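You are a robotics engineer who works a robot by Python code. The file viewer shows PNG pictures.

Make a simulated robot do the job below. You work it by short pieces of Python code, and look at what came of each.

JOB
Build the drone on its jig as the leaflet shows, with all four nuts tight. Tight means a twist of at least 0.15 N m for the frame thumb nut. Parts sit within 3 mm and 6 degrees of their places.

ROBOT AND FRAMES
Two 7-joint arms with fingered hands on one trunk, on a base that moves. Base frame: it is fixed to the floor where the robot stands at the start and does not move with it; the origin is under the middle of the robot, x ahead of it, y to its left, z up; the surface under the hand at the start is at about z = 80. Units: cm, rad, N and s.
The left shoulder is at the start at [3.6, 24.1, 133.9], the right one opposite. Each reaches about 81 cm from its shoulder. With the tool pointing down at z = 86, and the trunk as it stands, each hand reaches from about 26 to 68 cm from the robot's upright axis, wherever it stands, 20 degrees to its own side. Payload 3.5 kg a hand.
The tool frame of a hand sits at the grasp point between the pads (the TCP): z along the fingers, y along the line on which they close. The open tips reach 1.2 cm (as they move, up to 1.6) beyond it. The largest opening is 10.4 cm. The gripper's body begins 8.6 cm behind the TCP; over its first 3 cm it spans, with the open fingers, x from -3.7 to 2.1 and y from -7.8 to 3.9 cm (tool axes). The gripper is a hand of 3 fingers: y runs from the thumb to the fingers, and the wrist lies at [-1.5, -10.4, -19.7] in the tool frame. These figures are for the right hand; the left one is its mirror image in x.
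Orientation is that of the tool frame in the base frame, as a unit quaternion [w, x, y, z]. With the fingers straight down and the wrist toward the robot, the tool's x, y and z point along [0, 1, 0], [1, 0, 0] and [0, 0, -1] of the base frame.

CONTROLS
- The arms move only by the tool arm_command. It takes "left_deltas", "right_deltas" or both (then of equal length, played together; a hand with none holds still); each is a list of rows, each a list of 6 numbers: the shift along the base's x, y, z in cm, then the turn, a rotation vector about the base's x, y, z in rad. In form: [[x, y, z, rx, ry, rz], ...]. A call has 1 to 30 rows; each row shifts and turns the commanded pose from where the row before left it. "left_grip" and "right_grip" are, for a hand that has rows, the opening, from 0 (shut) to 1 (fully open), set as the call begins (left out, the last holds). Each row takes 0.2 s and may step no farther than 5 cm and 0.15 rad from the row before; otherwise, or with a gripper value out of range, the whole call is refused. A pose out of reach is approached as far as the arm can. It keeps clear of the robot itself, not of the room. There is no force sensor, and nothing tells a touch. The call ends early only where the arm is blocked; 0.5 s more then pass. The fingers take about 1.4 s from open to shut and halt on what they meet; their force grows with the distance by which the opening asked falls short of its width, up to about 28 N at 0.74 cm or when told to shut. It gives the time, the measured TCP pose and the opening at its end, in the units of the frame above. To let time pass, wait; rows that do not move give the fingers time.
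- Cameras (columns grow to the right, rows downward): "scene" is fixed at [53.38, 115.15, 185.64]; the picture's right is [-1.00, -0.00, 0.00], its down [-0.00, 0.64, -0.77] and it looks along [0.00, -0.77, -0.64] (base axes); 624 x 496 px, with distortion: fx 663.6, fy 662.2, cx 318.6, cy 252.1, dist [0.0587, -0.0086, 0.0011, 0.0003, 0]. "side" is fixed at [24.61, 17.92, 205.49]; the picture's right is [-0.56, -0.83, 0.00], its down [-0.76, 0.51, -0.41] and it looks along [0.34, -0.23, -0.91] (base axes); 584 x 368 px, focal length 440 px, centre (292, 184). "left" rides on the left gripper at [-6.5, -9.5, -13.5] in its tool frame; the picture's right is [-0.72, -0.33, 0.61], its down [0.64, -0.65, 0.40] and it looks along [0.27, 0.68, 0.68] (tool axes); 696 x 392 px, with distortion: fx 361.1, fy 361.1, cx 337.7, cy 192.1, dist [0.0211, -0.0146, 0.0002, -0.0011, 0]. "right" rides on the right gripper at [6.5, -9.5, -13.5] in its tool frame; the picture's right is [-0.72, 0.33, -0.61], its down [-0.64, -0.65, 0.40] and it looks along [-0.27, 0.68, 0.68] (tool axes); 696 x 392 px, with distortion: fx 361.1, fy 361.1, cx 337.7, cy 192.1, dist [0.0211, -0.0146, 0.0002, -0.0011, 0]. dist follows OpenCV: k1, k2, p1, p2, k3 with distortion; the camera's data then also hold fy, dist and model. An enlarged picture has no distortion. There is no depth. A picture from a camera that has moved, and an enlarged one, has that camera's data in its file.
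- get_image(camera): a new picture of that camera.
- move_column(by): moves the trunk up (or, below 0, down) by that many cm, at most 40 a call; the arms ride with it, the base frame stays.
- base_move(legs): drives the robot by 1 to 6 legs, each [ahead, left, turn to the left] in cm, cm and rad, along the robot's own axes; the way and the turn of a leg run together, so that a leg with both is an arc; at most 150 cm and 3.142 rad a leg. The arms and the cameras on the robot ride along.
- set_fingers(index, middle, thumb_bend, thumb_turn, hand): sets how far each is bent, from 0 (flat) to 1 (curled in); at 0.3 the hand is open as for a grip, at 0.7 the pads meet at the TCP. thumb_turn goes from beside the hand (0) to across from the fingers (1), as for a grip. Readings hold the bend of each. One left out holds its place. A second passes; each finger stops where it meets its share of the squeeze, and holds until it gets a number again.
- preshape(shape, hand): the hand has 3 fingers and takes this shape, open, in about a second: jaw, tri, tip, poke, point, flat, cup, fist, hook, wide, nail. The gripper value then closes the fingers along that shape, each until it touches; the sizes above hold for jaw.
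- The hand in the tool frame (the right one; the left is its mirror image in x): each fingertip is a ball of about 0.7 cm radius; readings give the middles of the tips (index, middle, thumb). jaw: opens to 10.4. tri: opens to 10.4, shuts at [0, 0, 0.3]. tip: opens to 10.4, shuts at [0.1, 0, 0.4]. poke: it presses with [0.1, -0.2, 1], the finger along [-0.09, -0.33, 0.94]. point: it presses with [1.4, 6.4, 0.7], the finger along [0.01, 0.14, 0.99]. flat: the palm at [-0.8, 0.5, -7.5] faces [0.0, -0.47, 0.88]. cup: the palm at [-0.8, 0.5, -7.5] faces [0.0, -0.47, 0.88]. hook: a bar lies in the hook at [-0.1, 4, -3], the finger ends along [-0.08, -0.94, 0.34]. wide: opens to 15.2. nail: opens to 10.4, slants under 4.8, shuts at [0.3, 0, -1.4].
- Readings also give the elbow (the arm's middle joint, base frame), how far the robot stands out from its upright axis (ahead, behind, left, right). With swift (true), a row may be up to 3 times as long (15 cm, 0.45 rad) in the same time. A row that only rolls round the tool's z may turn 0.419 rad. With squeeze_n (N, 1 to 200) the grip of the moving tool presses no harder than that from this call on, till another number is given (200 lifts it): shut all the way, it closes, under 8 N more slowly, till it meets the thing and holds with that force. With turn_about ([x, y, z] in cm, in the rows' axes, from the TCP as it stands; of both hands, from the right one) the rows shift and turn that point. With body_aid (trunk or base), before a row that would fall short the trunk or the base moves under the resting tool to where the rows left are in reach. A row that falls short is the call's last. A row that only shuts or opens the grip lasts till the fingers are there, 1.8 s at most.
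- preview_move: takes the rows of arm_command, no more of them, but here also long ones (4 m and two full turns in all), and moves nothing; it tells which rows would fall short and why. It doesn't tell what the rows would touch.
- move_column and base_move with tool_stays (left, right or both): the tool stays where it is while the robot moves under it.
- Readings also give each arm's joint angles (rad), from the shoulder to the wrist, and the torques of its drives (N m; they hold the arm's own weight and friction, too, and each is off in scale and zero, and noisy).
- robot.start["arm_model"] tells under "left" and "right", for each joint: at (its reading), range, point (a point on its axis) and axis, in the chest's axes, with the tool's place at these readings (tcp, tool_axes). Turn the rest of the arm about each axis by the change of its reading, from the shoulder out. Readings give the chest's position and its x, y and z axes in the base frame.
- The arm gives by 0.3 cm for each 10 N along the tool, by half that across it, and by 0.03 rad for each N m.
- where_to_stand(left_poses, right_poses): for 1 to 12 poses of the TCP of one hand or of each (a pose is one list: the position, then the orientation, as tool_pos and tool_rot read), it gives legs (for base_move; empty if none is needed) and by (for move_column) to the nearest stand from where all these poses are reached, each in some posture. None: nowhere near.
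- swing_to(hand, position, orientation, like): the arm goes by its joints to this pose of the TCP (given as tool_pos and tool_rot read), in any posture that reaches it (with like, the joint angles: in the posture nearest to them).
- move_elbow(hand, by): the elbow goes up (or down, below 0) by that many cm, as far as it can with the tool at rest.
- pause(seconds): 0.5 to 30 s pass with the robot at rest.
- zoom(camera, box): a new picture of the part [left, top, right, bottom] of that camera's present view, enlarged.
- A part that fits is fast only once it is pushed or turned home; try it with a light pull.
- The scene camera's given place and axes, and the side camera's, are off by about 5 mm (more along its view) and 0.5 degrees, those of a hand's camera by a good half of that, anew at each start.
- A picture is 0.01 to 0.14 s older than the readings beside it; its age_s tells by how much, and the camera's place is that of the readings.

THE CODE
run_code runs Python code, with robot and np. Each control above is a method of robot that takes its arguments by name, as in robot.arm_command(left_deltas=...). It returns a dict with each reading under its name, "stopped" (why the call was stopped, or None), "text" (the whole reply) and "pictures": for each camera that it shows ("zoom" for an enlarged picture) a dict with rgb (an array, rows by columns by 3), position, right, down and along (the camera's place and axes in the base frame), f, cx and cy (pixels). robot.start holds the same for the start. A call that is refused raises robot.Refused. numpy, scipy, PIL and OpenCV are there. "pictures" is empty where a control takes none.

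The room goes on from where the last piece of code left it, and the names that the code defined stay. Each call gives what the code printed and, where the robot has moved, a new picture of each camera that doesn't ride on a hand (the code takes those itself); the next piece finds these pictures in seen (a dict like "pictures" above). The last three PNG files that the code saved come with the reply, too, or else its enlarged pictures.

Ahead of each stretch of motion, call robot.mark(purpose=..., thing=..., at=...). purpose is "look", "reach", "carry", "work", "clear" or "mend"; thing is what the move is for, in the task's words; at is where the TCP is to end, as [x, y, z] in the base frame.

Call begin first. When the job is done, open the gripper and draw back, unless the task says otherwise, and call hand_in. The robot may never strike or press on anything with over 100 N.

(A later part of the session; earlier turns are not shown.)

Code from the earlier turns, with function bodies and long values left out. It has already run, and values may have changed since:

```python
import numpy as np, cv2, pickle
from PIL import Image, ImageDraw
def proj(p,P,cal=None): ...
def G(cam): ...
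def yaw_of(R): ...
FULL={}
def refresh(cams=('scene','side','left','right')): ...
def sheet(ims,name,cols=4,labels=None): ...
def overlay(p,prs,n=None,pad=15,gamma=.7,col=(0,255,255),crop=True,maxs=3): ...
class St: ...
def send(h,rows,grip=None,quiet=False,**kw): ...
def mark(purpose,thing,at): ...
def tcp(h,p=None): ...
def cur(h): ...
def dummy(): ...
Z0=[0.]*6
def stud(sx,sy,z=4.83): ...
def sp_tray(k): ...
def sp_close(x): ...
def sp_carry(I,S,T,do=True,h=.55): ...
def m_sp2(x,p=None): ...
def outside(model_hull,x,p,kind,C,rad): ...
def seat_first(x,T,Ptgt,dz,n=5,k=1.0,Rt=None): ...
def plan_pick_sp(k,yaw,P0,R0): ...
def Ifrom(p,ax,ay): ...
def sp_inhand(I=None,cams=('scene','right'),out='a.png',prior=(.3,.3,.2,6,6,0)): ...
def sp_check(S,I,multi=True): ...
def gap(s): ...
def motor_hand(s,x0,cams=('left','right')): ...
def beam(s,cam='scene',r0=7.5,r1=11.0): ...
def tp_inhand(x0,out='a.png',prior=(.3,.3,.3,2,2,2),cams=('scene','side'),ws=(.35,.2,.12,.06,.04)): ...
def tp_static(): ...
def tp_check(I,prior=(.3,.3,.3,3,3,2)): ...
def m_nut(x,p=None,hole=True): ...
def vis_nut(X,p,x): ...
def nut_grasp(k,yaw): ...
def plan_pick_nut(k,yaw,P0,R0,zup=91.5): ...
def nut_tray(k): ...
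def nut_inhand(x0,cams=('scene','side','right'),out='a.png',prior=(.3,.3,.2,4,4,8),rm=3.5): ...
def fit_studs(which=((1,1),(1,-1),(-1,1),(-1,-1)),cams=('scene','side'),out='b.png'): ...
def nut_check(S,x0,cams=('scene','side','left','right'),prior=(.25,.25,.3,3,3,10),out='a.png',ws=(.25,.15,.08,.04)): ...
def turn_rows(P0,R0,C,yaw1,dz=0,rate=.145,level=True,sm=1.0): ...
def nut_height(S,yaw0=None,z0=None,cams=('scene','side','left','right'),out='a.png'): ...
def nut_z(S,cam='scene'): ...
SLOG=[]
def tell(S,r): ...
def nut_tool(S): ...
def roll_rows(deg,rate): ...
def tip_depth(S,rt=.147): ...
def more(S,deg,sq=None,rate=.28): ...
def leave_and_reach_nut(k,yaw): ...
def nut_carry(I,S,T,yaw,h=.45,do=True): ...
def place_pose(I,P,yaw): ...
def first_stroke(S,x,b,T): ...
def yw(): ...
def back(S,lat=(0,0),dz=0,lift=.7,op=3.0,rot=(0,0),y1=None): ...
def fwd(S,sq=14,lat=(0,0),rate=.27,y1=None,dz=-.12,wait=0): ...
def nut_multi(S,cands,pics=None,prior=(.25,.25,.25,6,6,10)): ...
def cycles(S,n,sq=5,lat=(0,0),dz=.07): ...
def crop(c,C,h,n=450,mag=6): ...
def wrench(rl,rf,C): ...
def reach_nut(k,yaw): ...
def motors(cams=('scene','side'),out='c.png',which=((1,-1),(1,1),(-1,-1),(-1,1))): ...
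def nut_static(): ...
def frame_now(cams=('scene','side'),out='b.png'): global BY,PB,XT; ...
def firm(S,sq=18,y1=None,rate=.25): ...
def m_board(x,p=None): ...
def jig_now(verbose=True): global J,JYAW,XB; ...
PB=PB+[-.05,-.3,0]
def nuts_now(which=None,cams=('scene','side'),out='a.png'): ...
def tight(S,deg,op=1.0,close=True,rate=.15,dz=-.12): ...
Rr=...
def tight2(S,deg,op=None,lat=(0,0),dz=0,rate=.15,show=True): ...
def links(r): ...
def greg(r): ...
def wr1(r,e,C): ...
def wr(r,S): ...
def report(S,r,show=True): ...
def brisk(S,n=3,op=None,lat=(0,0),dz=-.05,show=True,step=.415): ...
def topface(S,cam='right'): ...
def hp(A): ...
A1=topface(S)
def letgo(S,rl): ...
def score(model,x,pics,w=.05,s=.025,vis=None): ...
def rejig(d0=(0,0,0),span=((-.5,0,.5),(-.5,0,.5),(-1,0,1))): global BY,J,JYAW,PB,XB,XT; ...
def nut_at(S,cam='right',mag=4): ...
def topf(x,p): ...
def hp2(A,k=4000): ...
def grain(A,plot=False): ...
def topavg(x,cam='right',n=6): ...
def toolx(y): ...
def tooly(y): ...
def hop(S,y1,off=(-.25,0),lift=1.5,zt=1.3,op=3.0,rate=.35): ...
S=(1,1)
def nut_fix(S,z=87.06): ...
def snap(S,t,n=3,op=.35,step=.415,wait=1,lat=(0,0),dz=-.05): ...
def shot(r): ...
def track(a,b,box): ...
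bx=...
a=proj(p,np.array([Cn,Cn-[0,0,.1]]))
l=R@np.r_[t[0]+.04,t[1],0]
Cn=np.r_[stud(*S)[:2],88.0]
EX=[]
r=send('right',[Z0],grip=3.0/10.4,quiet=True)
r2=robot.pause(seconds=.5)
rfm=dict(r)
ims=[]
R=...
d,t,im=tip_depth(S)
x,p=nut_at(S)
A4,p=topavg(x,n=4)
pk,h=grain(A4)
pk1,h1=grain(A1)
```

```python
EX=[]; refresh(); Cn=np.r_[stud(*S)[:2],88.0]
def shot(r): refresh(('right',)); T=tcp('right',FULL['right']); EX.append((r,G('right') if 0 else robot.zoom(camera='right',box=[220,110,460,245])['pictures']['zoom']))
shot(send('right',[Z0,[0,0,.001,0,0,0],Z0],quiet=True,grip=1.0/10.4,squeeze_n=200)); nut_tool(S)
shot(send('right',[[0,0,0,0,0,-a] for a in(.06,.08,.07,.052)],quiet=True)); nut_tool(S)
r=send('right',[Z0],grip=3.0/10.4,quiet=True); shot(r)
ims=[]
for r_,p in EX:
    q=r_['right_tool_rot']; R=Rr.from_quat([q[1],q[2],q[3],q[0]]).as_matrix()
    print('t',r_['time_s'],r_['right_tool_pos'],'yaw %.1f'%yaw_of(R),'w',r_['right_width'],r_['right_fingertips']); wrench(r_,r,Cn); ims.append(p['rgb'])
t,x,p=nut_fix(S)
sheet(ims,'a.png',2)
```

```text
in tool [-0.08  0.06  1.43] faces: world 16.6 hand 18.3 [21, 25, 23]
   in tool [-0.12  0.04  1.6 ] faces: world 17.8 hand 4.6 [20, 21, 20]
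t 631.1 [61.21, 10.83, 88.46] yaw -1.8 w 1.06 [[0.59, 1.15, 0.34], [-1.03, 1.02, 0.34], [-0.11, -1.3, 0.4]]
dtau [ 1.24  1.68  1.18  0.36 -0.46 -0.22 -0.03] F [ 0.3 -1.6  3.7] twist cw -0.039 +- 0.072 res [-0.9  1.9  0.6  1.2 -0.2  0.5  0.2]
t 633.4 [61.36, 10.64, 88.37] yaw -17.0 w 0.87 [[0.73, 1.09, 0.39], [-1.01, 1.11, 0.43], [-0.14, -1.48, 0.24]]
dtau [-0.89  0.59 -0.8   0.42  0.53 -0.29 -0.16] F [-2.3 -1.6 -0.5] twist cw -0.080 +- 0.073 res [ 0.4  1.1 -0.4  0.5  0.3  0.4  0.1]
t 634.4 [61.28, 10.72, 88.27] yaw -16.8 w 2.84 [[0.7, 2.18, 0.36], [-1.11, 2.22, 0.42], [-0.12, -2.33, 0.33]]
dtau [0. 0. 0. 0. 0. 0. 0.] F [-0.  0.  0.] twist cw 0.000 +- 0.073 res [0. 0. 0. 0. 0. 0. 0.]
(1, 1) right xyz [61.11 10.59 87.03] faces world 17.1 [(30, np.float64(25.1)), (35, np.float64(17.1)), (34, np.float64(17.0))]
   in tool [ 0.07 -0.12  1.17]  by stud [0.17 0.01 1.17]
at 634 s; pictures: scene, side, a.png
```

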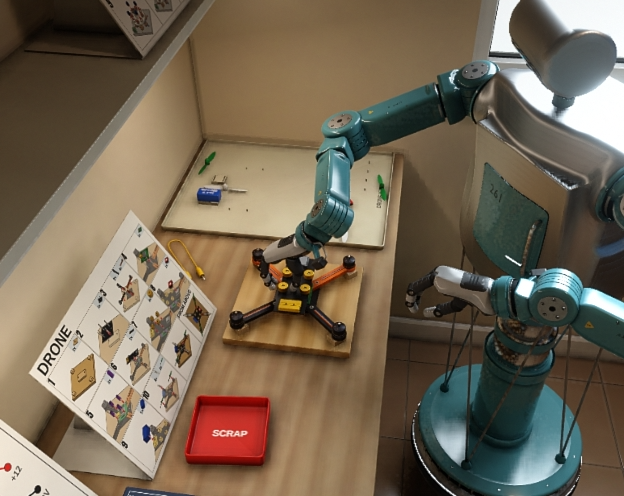

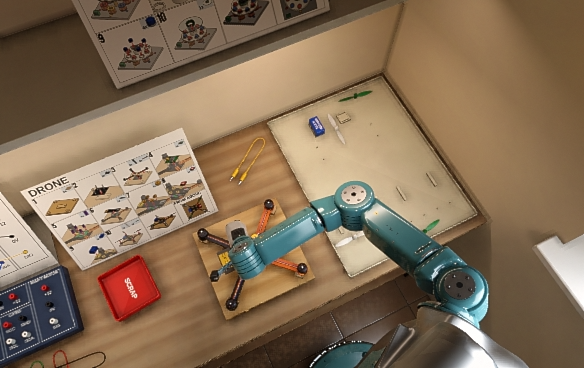

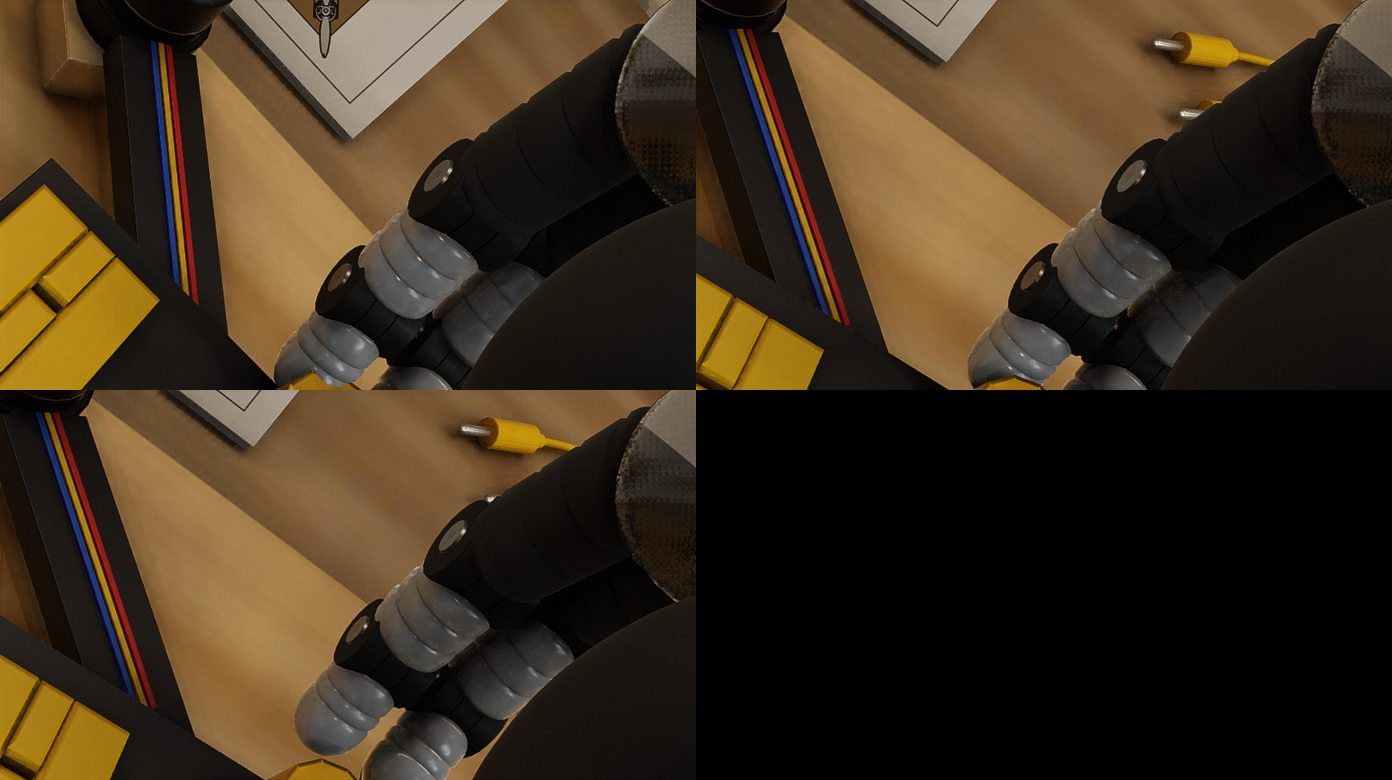

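View /workdir/runs/start0/a.png

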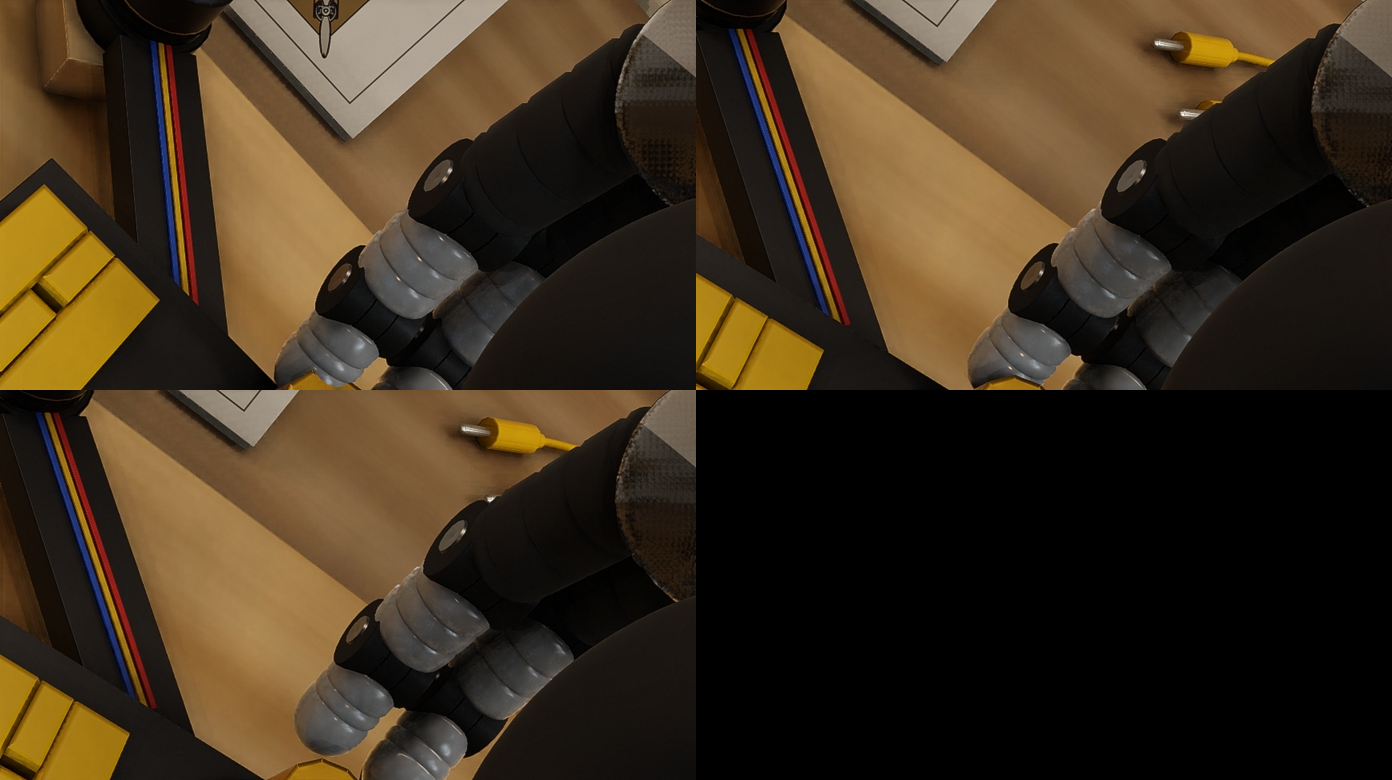

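```python
EX=[]; P,R=cur('right'); l=R@np.r_[t[0]+.04,t[1],0]; Cn=np.r_[stud(*S)[:2],88.0]
mark('look','frame thumb nut',list(np.r_[stud(*S)[:2],88.6]))
rf0=send('right',[[float(l[0]),float(l[1]),.33,0,0,0],Z0],quiet=True); t,x,p=nut_fix(S)
def shot(r): EX.append((r,robot.zoom(camera='right',box=[220,200,460,335])['pictures']['zoom']))
shot(send('right',[Z0,[0,0,.001,0,0,0],Z0],quiet=True,grip=1.0/10.4,squeeze_n=200))
shot(send('right',[[0,0,-.9,0,0,0]],quiet=True))
w=wrench(EX[-1][0],rf0,Cn)
if EX[0][0]['right_tool_pos'][2]-EX[-1][0]['right_tool_pos'][2]<.28:
    shot(send('right',[[0,0,-.8,0,0,0]],quiet=True)); up=1.7
else: up=.9
shot(robot.pause(seconds=.5))
r=send('right',[[0,0,up*.6,0,0,0],[0,0,up*.4-.2,0,0,0]],quiet=True); shot(r)
ims=[]
for r_,p in EX:
    print('t',r_['time_s'],r_['right_tool_pos'],'w',r_['right_width'],r_['right_fingertips']); wrench(r_,rf0,Cn); ims.append(p['rgb'])
sheet(ims,'a.png',3)
```

```text
(1, 1) right xyz [61.28 10.77 87.08] faces world 16.5 [(26, np.float64(25.3)), (36, np.float64(16.5)), (35, np.float64(16.9))]
   in tool [-0.16  0.04  1.56]  by stud [-0.26  0.02  1.56]
dtau [-3.98  2.6  -3.03 -2.27  0.49 -1.63 -0.34] F [-0.  -7.2 -6. ] twist cw -0.053 +- 0.073 res [-0.  -2.3 -0.6 -0.9 -0.6 -0.7 -0.1]
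t 637.3 [61.18, 10.85, 88.68] w 1.53 [[0.62, 1.48, 0.37], [-1.13, 1.28, 0.26], [0.01, -1.48, 0.17]]
dtau [ 0.46  0.08 -0.24 -0.54 -0.27 -0.19 -0.04] F [ 1.1 -0.7  0.2] twist cw -0.032 +- 0.073 res [ 0.3 -1.2 -0.6 -0.6 -0.2 -0.3 -0. ]
t 638.0 [61.2, 11.17, 88.16] w 1.47 [[0.61, 0.67, 0.14], [-1.12, 1.22, 0.27], [0.2, -0.91, 0.1]]
dtau [-3.98  2.6  -3.03 -2.27  0.49 -1.63 -0.34] F [-0.  -7.2 -6. ] twist cw -0.053 +- 0.073 res [-0.  -2.3 -0.6 -0.9 -0.6 -0.7 -0.1]
t 638.9 [61.46, 11.14, 88.16] w 0.75 [[0.58, 0.73, 0.34], [-1.16, 0.99, 0.3], [0.47, -0.36, 0.02]]
dtau [-5.4   0.73 -3.27  0.    1.84 -1.1  -0.37] F [-6.3 -5.1 -6.1] twist cw -0.065 +- 0.073 res [ 0.3  0.  -0.4  0.1  0.   0.   0. ]
t 640.8 [61.11, 10.96, 88.39] w 0.5 [[0.62, 0.77, 0.48], [-1.21, 1.25, 0.44], [0.16, -1.31, 0.45]]
dtau [-3.61  0.59 -2.1  -1.35  0.54 -0.4  -0.12] F [ 0.5 -1.9 -6.8] twist cw 0.001 +- 0.073 res [-0.2 -1.4  0.  -0.7 -0.3 -0.4 -0.1]
at 641 s; pictures: scene, side
```

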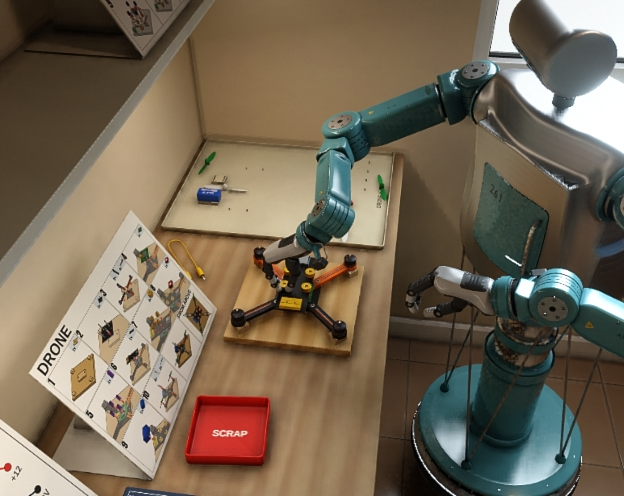

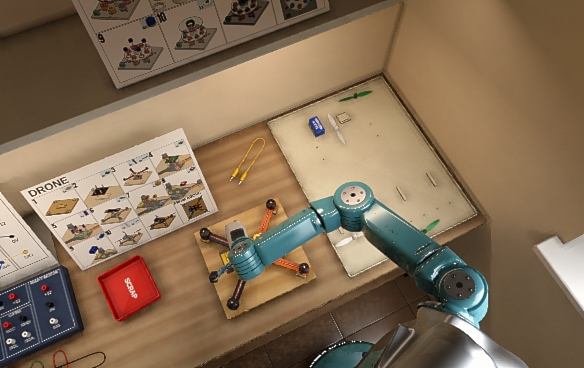

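View /workdir/runs/start0/a.png

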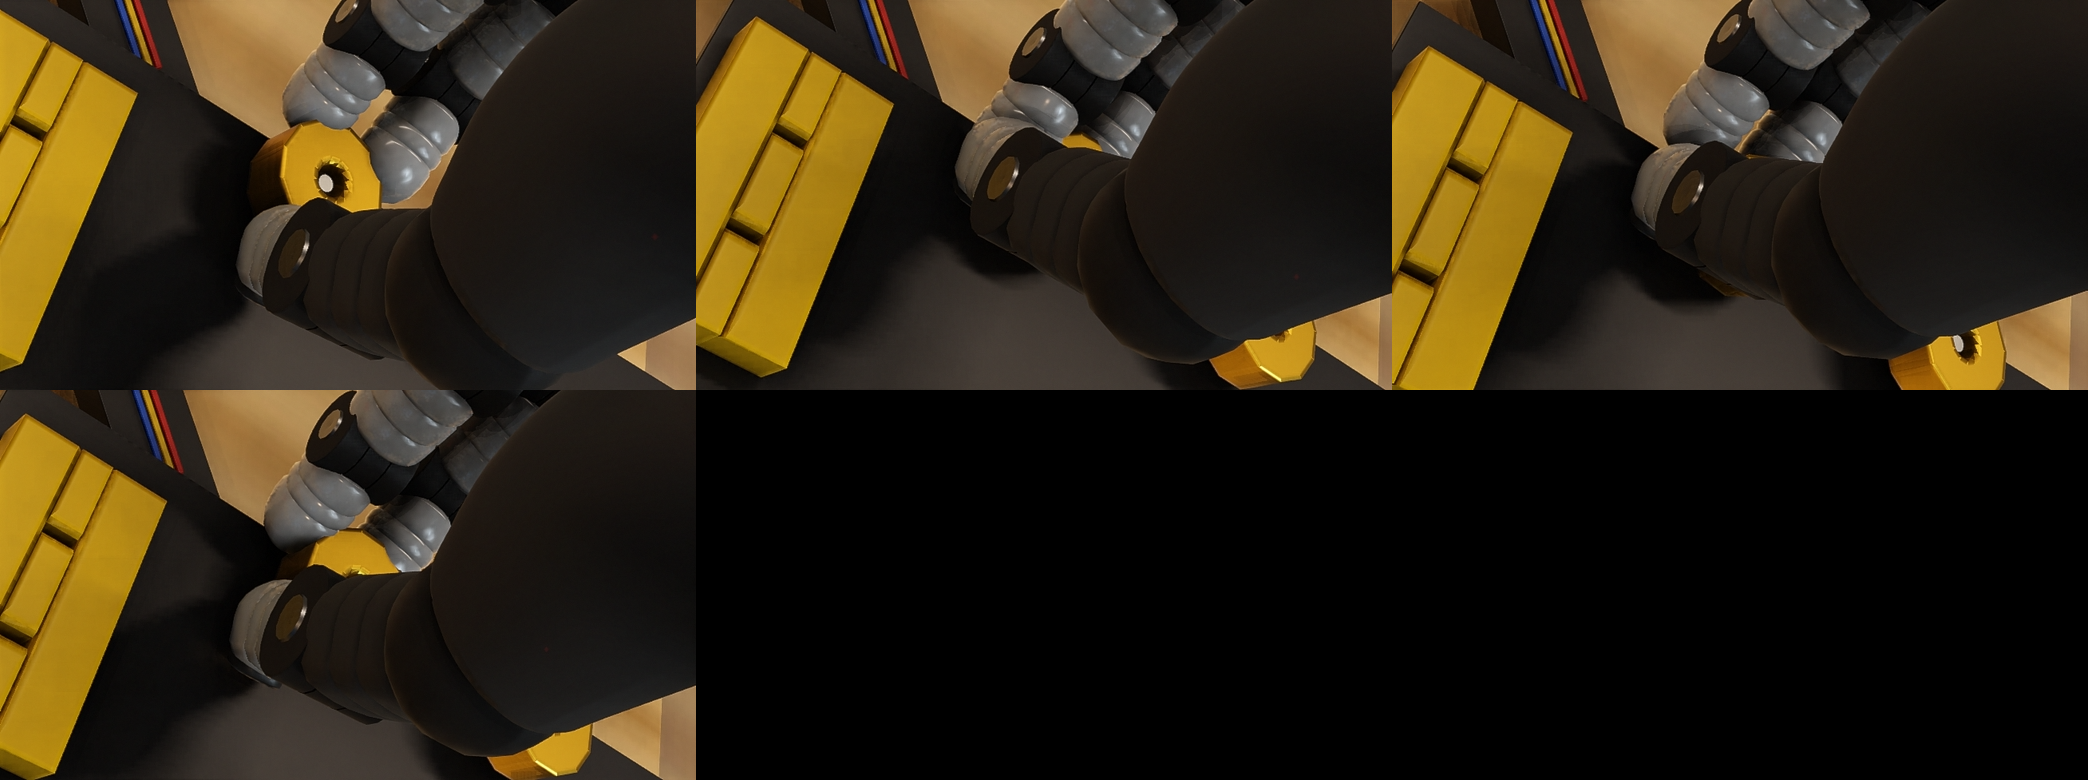

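```python
mark('clear','frame thumb nut',list(np.r_[stud(*S)[:2],88.6]))
r=send('right',[Z0],grip=3.0/10.4,quiet=True); tell(S,r)
pics=rejig((-.3,-.3,0),((-.3,.3),(-.3,.3),(0,)))
t,x,p=nut_fix(S); d,t2,im=tip_depth(S); wr(r,S)
C=np.r_[PB[:2],86]
sheet([crop('scene',C,10,600),crop('left',C,10,600),im],'a.png',3)
```

```text
t 641.8 tcp-stud [-0.17  0.03  1.26] ang [ -0.1   0.6 -16.7] w 2.75 elb 109 q6 -1.73 tq [-0.31, -0.02, -0.03] 
[(160, array([58.25,  8.23, -9.18])), (158, array([58.26,  8.23, -9.19])), (158, array([58.25,  8.23, -9.19]))]
jig moved in all [0.67 0.13] -0.78
(1, 1) right xyz [61.04  9.88 86.71] faces world 27.9 [(26, np.float64(28.2)), (21, np.float64(5.8)), (27, np.float64(27.9))]
   in tool [-0.6  -0.03  1.26]  by stud [-0.46  0.15  1.25]
   in tool [-0.17 -0.02  1.27] faces: world 10.2 hand 27.0 [7, 9, 6]
   tip depth -0.037 (far edge 0.180, width 0.12, side -0.26)
   Ftool [-0.1  0.2  2.7] cw -0.10+-0.06
at 642 s; pictures: scene, side, a.png
```

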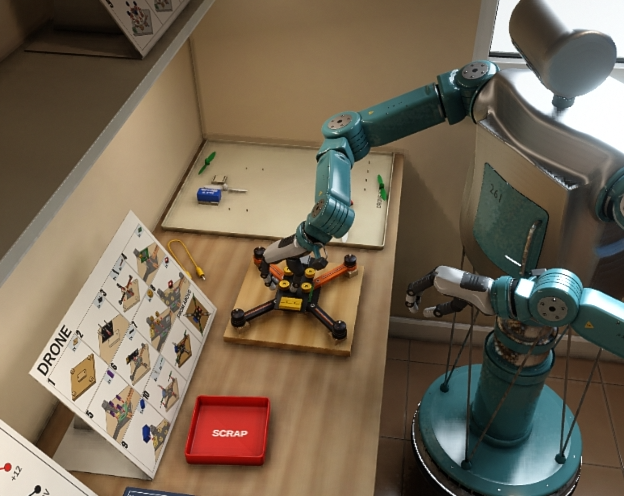

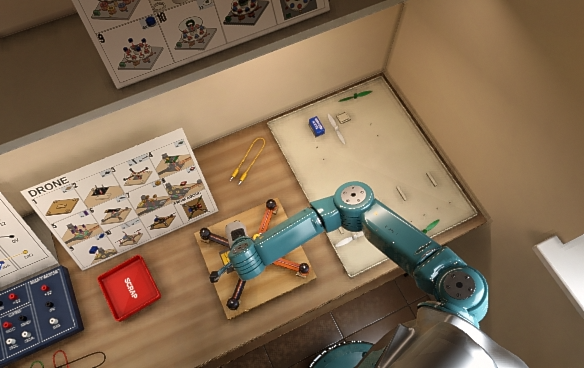

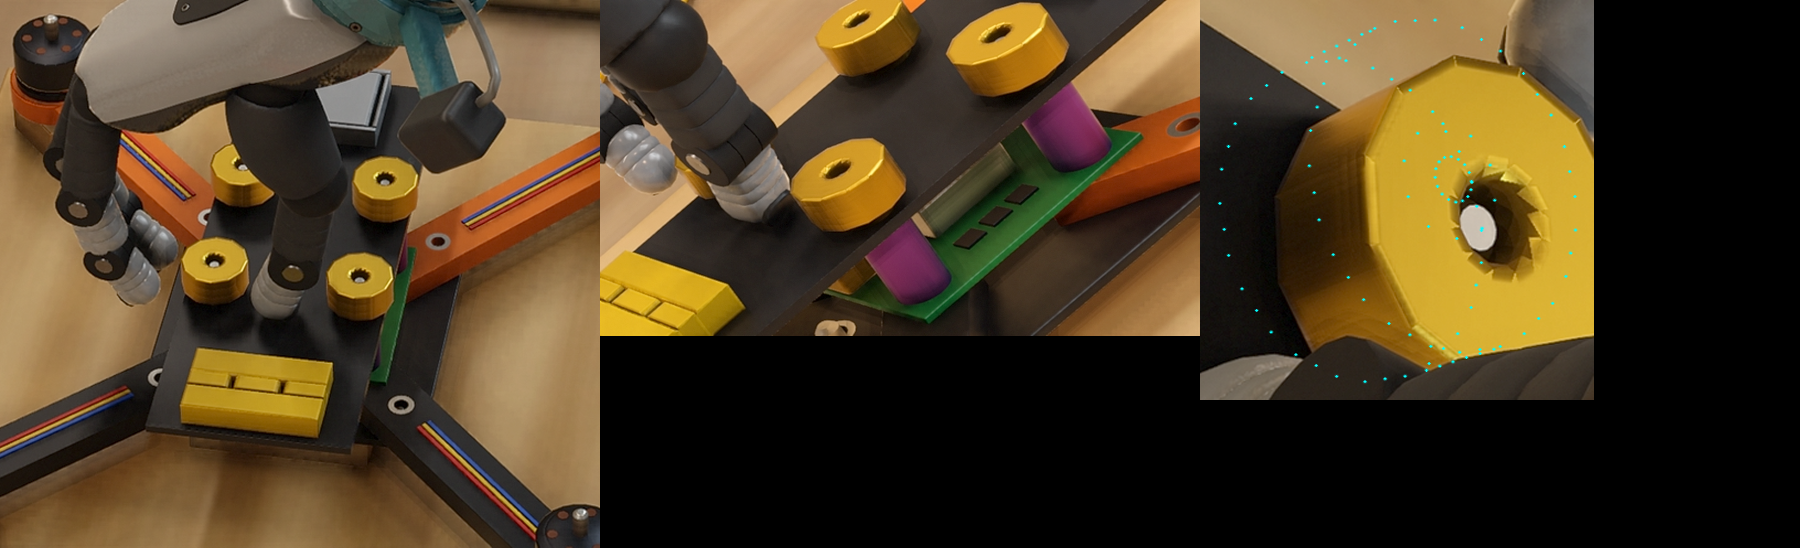

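```python
rows,dz=hop(S,110,off=(-.03,0),lift=1.2,zt=1.62)
mark('reach','frame thumb nut',list(np.r_[stud(*S)[:2],88.65]))
r=send('right',rows+[[0,0,dz,0,0,0]],quiet=True); SLOG.append(('open',S,r)); tell(S,r); frame_now(out=None); t,x,p=nut_fix(S); d,_,im=tip_depth(S)
o=nuts_now(out='b.png')
sheet([overlay(p,m_nut(x),(400,400)),crop('scene',np.r_[stud(*S)[:2],88],5,400),crop('left',np.r_[stud(*S)[:2],88],5,400)],'a.png',3)
```

```text
t 645.0 tcp-stud [-0.14  0.04  1.61] ang [ -0.3  -0.4 109.9] w 2.79 elb 112 q6 -1.11 tq [0.52, 0.23, 0.09] 
fit [58.314  8.247 87.096  0.169  0.128 -9.316] sd [0.006 0.009 0.012 0.087 0.241 0.049] ['scene 88/144', 'side 73/144']
fit [58.245  8.195 83.46   0.     0.    -9.37 ] sd [0.006 0.009 0.    0.    0.    0.124] ['scene 59/112', 'side 66/112']
plate [-0.04 -0.03  0.02  0.    0.   -0.23]
(1, 1) right xyz [60.85 10.17 87.13] faces world 27.0 [(37, np.float64(27.0)), (28, np.float64(2.6)), (37, np.float64(26.9))]
   in tool [0.08 0.01 1.6 ]  by stud [-0.04 -0.09  1.6 ]
   in tool [ 0.11 -0.04  1.53] faces: world 27.1 hand 7.2 [36, 28, 36]
   tip depth 0.260 (far edge -0.075, width 0.31, side -0.02)
(1, 1) z 87.078 over plate -0.017 faces 2.2 xy [0.02 0.01] 24
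(1, -1) z 87.034 over plate -0.049 faces 14.2 xy [ 0.04 -0.02] 33
(-1, 1) z 87.106 over plate -0.003 faces 0.8 xy [-0.   -0.01] 83
(-1, -1) z 87.064 over plate -0.032 faces 17.9 xy [ 0.01 -0.  ] 78
at 645 s; pictures: scene, side, b.png, a.png
```

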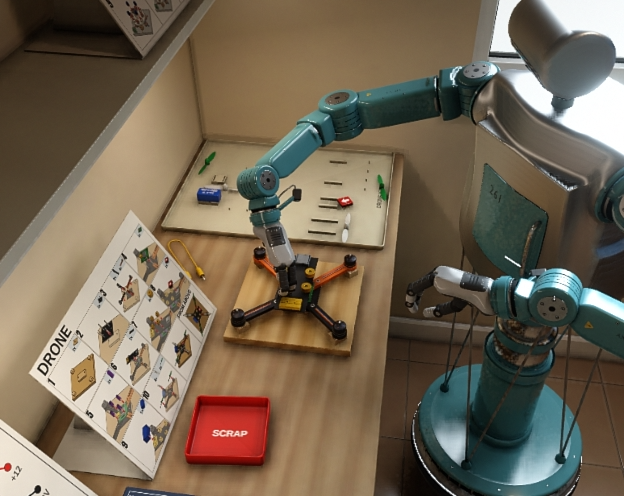

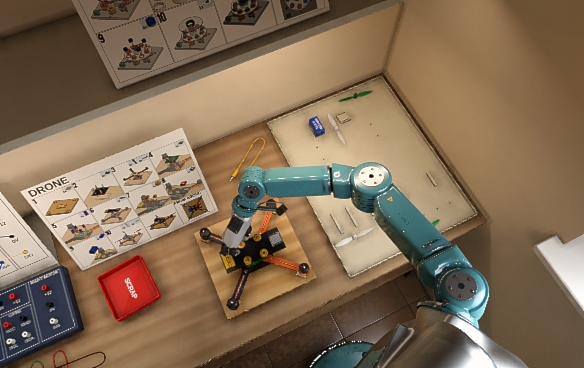

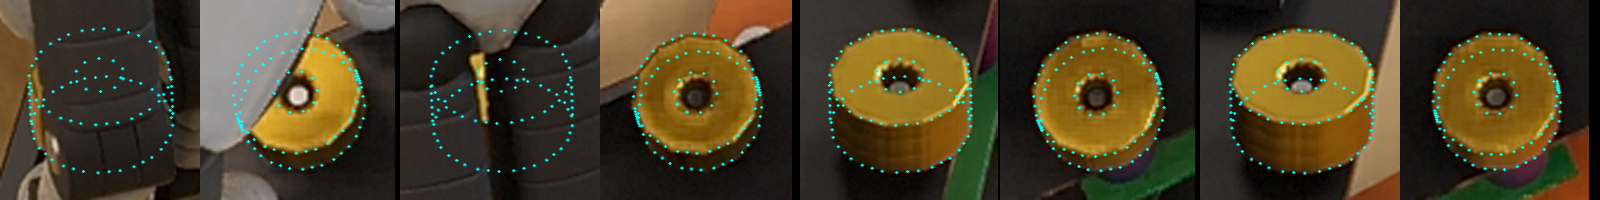

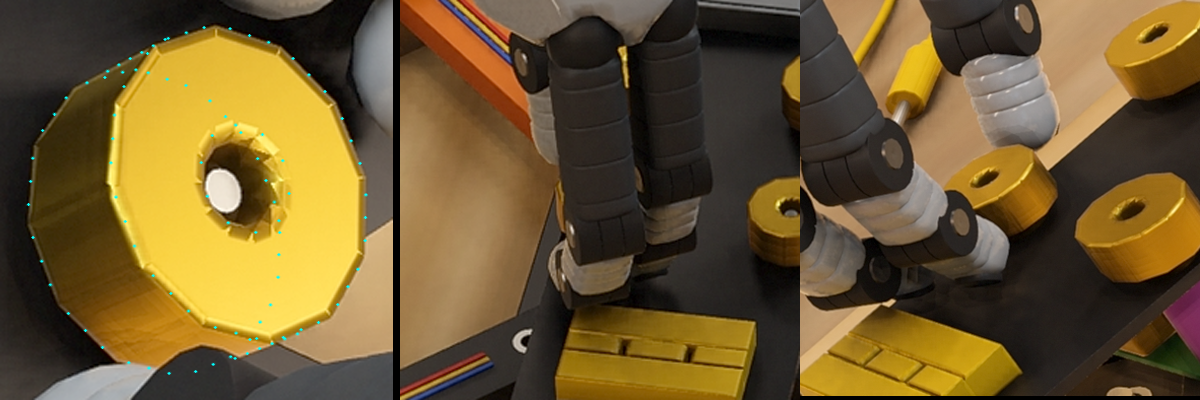

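```python
EX=[]; P,R=cur('right'); l=R@np.r_[t[0]+.03,t[1],0]; Cn=np.r_[stud(*S)[:2],88.3]
mark('work','frame thumb nut',list(np.r_[stud(*S)[:2],88.65]))
rf0=St.r
shot(send('right',[[float(l[0]),float(l[1]),0,0,0,0],Z0,Z0]+[[0,0,0,0,0,-a] for a in(.08,.1,.1,.07)],quiet=True,grip=1.0/10.4,squeeze_n=200))
report(S,EX[-1][0])
```

```text
t 646.9 tcp-stud [-0.08 -0.06  1.56] ang [-0.4 -0.1 89.7] w 1.42 elb 113 q6 -0.88 tq [0.65, 1.0, 0.07] 
   tips [[0.71, 1.41, 0.35], [-1.12, 1.12, 0.19], [-0.14, -1.5, 0.23]]
   Ftool [-0.2  2.5 -0.6] cw -0.01+-0.06
   in tool [-0.07  0.17  1.66] faces: world 17.0 hand 17.3 [19, 21, 22]
   tip depth 0.217 (far edge -0.040, width 0.32, side 0.02)
at 647 s; pictures: scene, side, a.png
```

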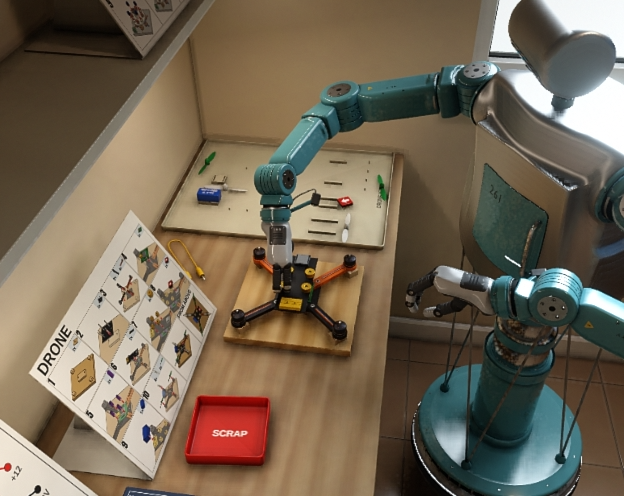

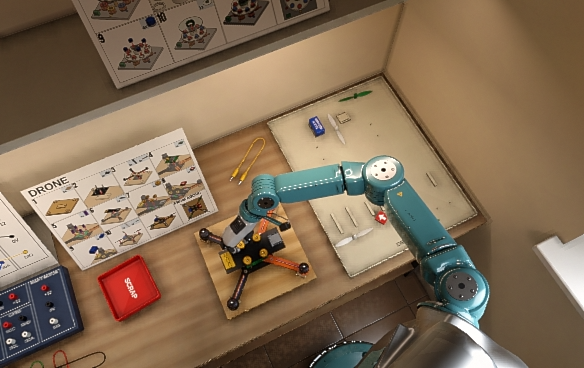

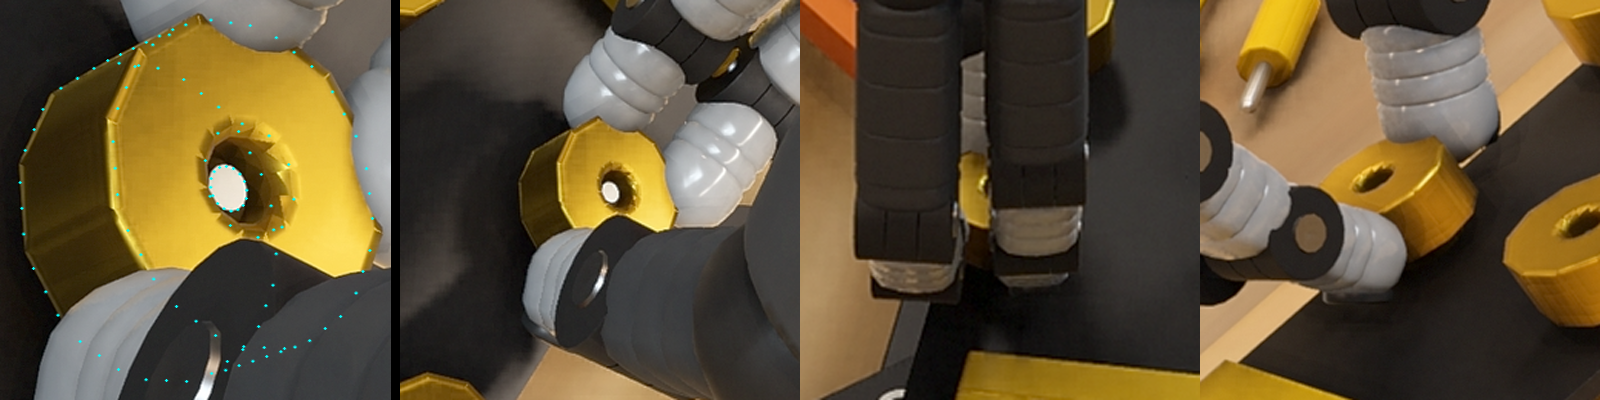

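```python
r=send('right',[[0,0,0,0,0,-a] for a in(.08,.09,.06)],quiet=True); shot(r); report(S,r)
```

```text
t 648.1 tcp-stud [-0.09  0.09  1.53] ang [-0.4  0.1 76.8] w 1.49 elb 114 q6 -0.77 tq [0.4, 1.27, 0.15] 
   tips [[0.62, 1.39, 0.41], [-1.12, 1.12, 0.19], [-0.14, -1.5, 0.23]]
   Ftool [ 0.7  2.5 -1.8] cw 0.02+-0.06
   in tool [-0.12  0.21  1.74] faces: world 3.3 hand 16.5 [24, 25, 22]
   tip depth 0.218 (far edge -0.040, width 0.30, side 0.02)
at 648 s; pictures: scene, side, a.png
```

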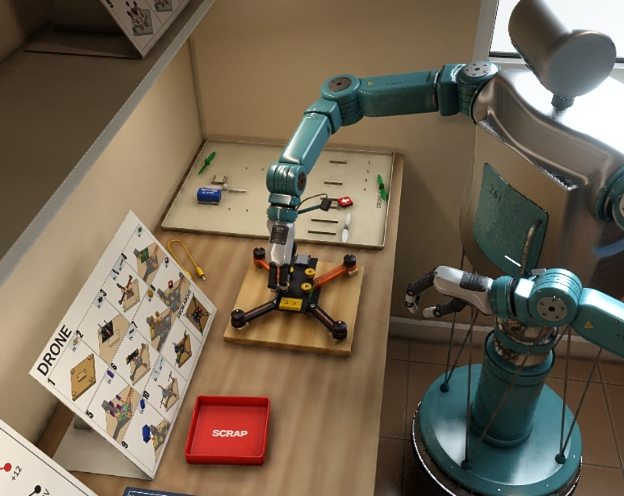

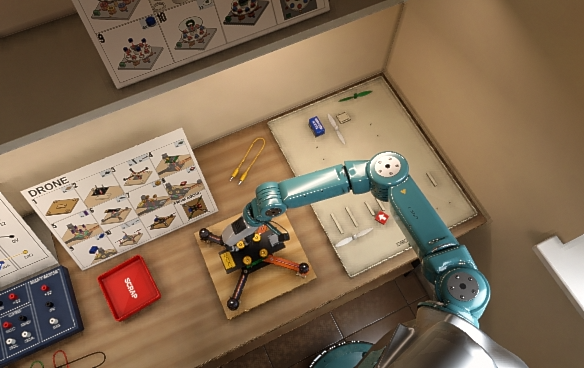

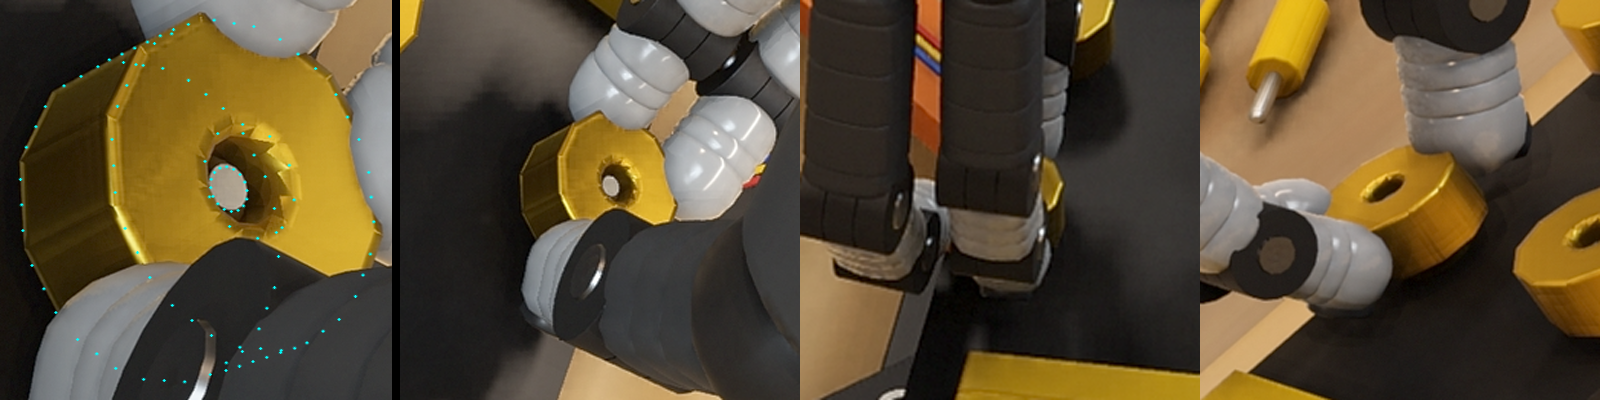

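```python
r=send('right',roll_rows(-35,.15),quiet=True); shot(r); report(S,r)
```

```text
t 649.8 tcp-stud [-0.21  0.1   1.51] ang [-0.   0.1 41.6] w 1.5 elb 113 q6 -0.96 tq [-0.38, 0.99, 0.26] 
   tips [[0.62, 1.39, 0.41], [-1.12, 1.12, 0.19], [-0.14, -1.5, 0.23]]
   Ftool [ 1.6  1.7 -2.3] cw 0.14+-0.06
   in tool [-0.04  0.02  1.47] faces: world 3.1 hand 21.5 [21, 21, 21]
   tip depth 0.259 (far edge -0.078, width 0.29, side 0.02)
at 650 s; pictures: scene, side, a.png
```

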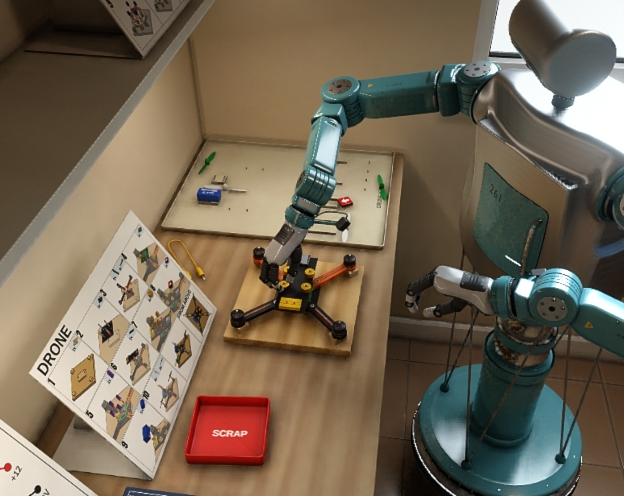

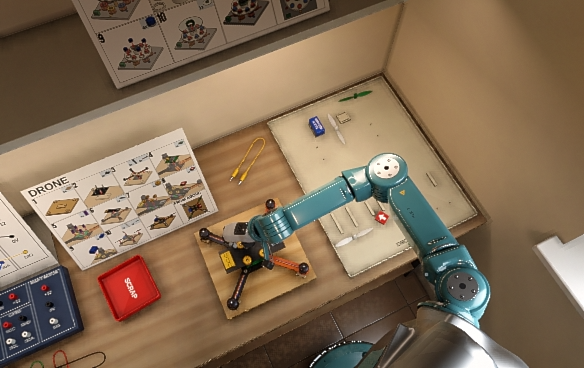

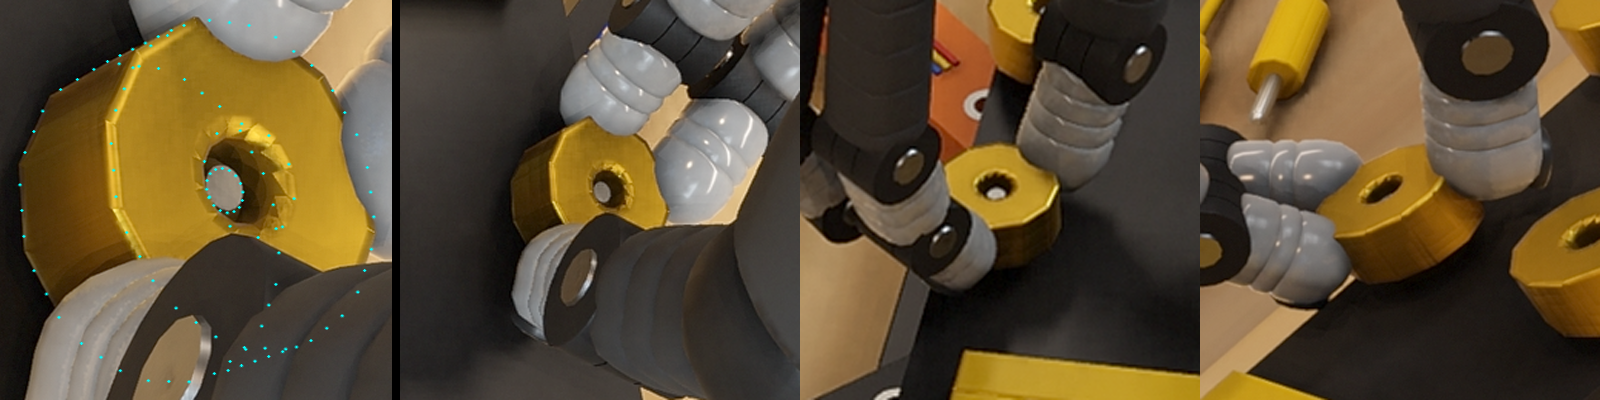

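```python
r=send('right',roll_rows(-20,.13),quiet=True); shot(r); report(S,r)
```

```text
t 650.9 tcp-stud [-0.12  0.19  1.57] ang [-0.4  0.1 21.8] w 1.53 elb 112 q6 -1.24 tq [-0.69, 0.36, 0.2] 
   tips [[0.62, 1.39, 0.41], [-1.11, 1.23, 0.17], [-0.14, -1.5, 0.23]]
   Ftool [ 0.8  0.6 -1.5] cw 0.13+-0.06
   in tool [-0.08  0.06  1.5 ] faces: world 11.3 hand 19.5 [21, 23, 24]
   tip depth 0.254 (far edge -0.075, width 0.30, side 0.01)
at 651 s; pictures: scene, side, a.png
```

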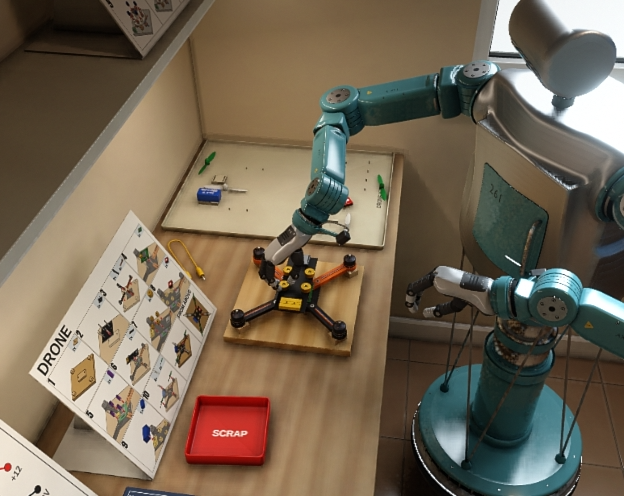

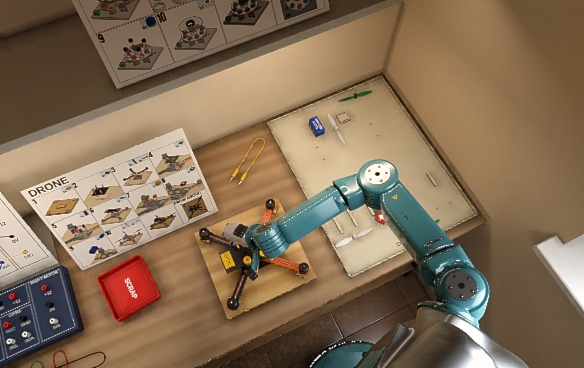

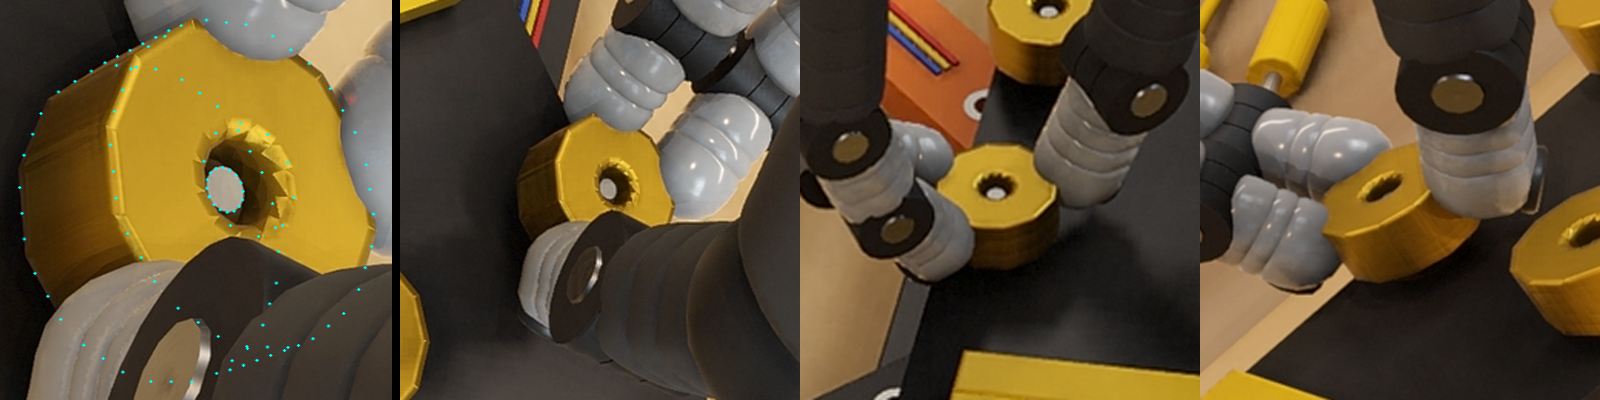

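```python
r=send('right',roll_rows(-40,.16),quiet=True); shot(r); report(S,r)
```

```text
t 652.3 tcp-stud [-0.08  0.3   1.54] ang [  0.2   0.2 -18.1] w 1.5 elb 111 q6 -1.72 tq [-0.67, -0.01, 0.2] 
   tips [[0.62, 1.39, 0.41], [-1.11, 1.23, 0.17], [-0.11, -1.47, 0.14]]
   Ftool [ 1.   0.2 -0.4] cw 0.13+-0.06
   in tool [-0.15  0.08  1.57] faces: world 6.7 hand 24.8 [24, 24, 23]
   tip depth 0.244 (far edge -0.065, width 0.31, side -0.02)
at 652 s; pictures: scene, side, a.png
```

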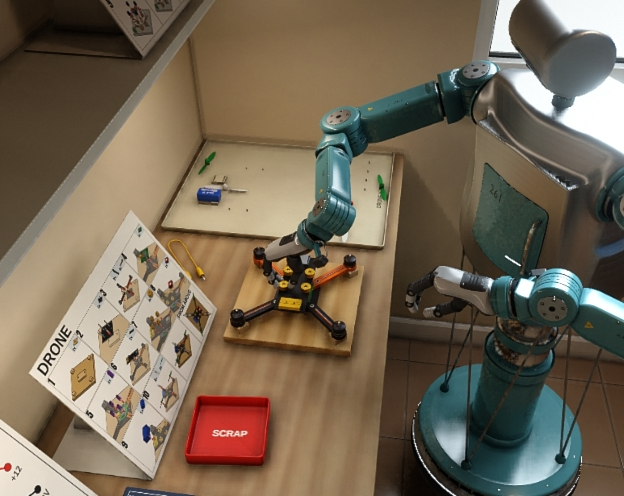

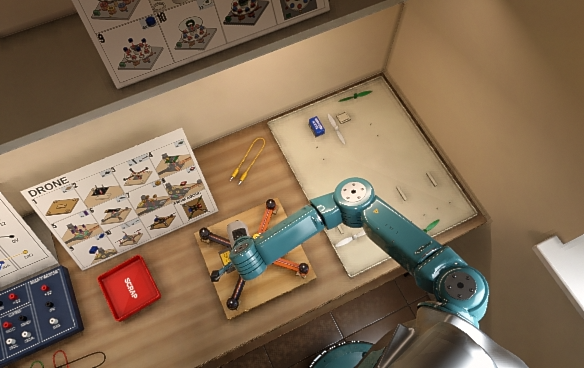

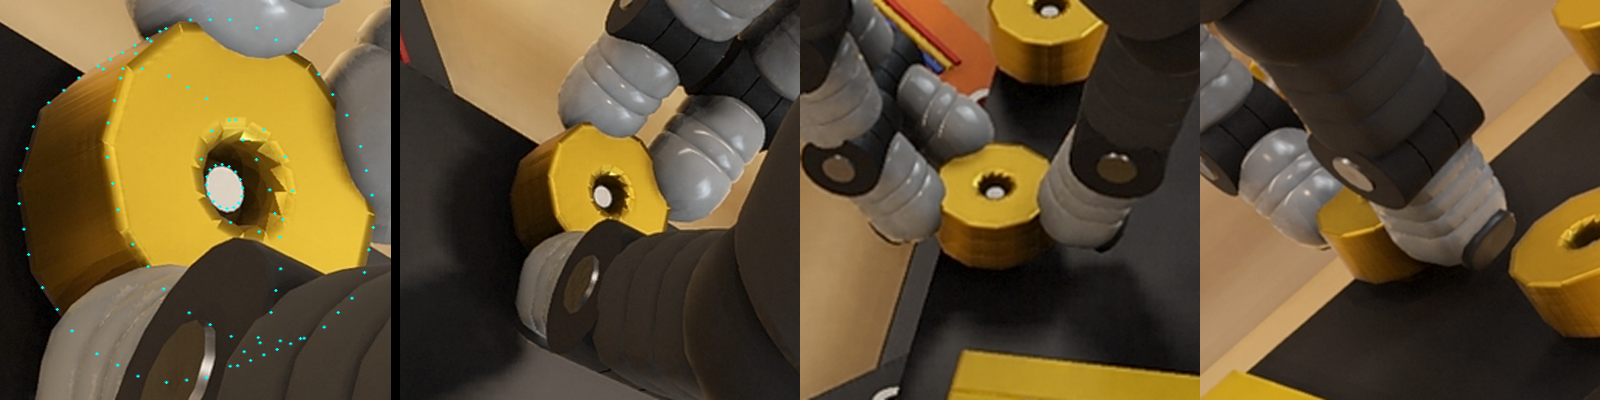

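```python
rl=send('right',roll_rows(-22,.14),quiet=True); shot(rl); report(S,rl)
r=send('right',[Z0],grip=3.0/10.4,quiet=True); wrench(rl,r,Cn); wr(r,S); t,x,p=nut_fix(S); d,_,im=tip_depth(S)
```

```text
t 653.5 tcp-stud [0.01 0.18 1.65] ang [  0.    0.2 -40.1] w 1.51 elb 110 q6 -1.91 tq [-0.66, 0.05, 0.26] 
   tips [[0.56, 1.5, 0.38], [-1.11, 1.23, 0.17], [-0.17, -1.47, 0.22]]
   Ftool [ 1.8 -1.3 -2.3] cw 0.17+-0.06
   in tool [-0.06  0.12  1.69] faces: world 15.4 hand 25.5 [19, 19, 18]
   tip depth 0.205 (far edge -0.029, width 0.32, side 0.03)
dtau [ 1.41 -1.47  1.17  0.1  -0.2   0.31  0.23] F [0.2 2.5 2.2] twist cw 0.220 +- 0.075 res [-0.1 -0.9  0.6 -1.1 -0.  -0.2 -0.2]
   Ftool [-0.1  0.  -0.1] cw -0.04+-0.06
(1, 1) right xyz [61.08  9.99 86.79] faces world 22.0 [(36, np.float64(22.0)), (30, np.float64(18.6)), (34, np.float64(22.1))]
   in tool [-0.09  0.09  1.69]  by stud [-0.13  0.1   1.69]
   in tool [-0.08  0.07  1.65] faces: world 19.3 hand 29.6 [30, 33, 31]
   tip depth 0.235 (far edge -0.055, width 0.31, side 0.01)
at 655 s; pictures: scene, side, a.png
```

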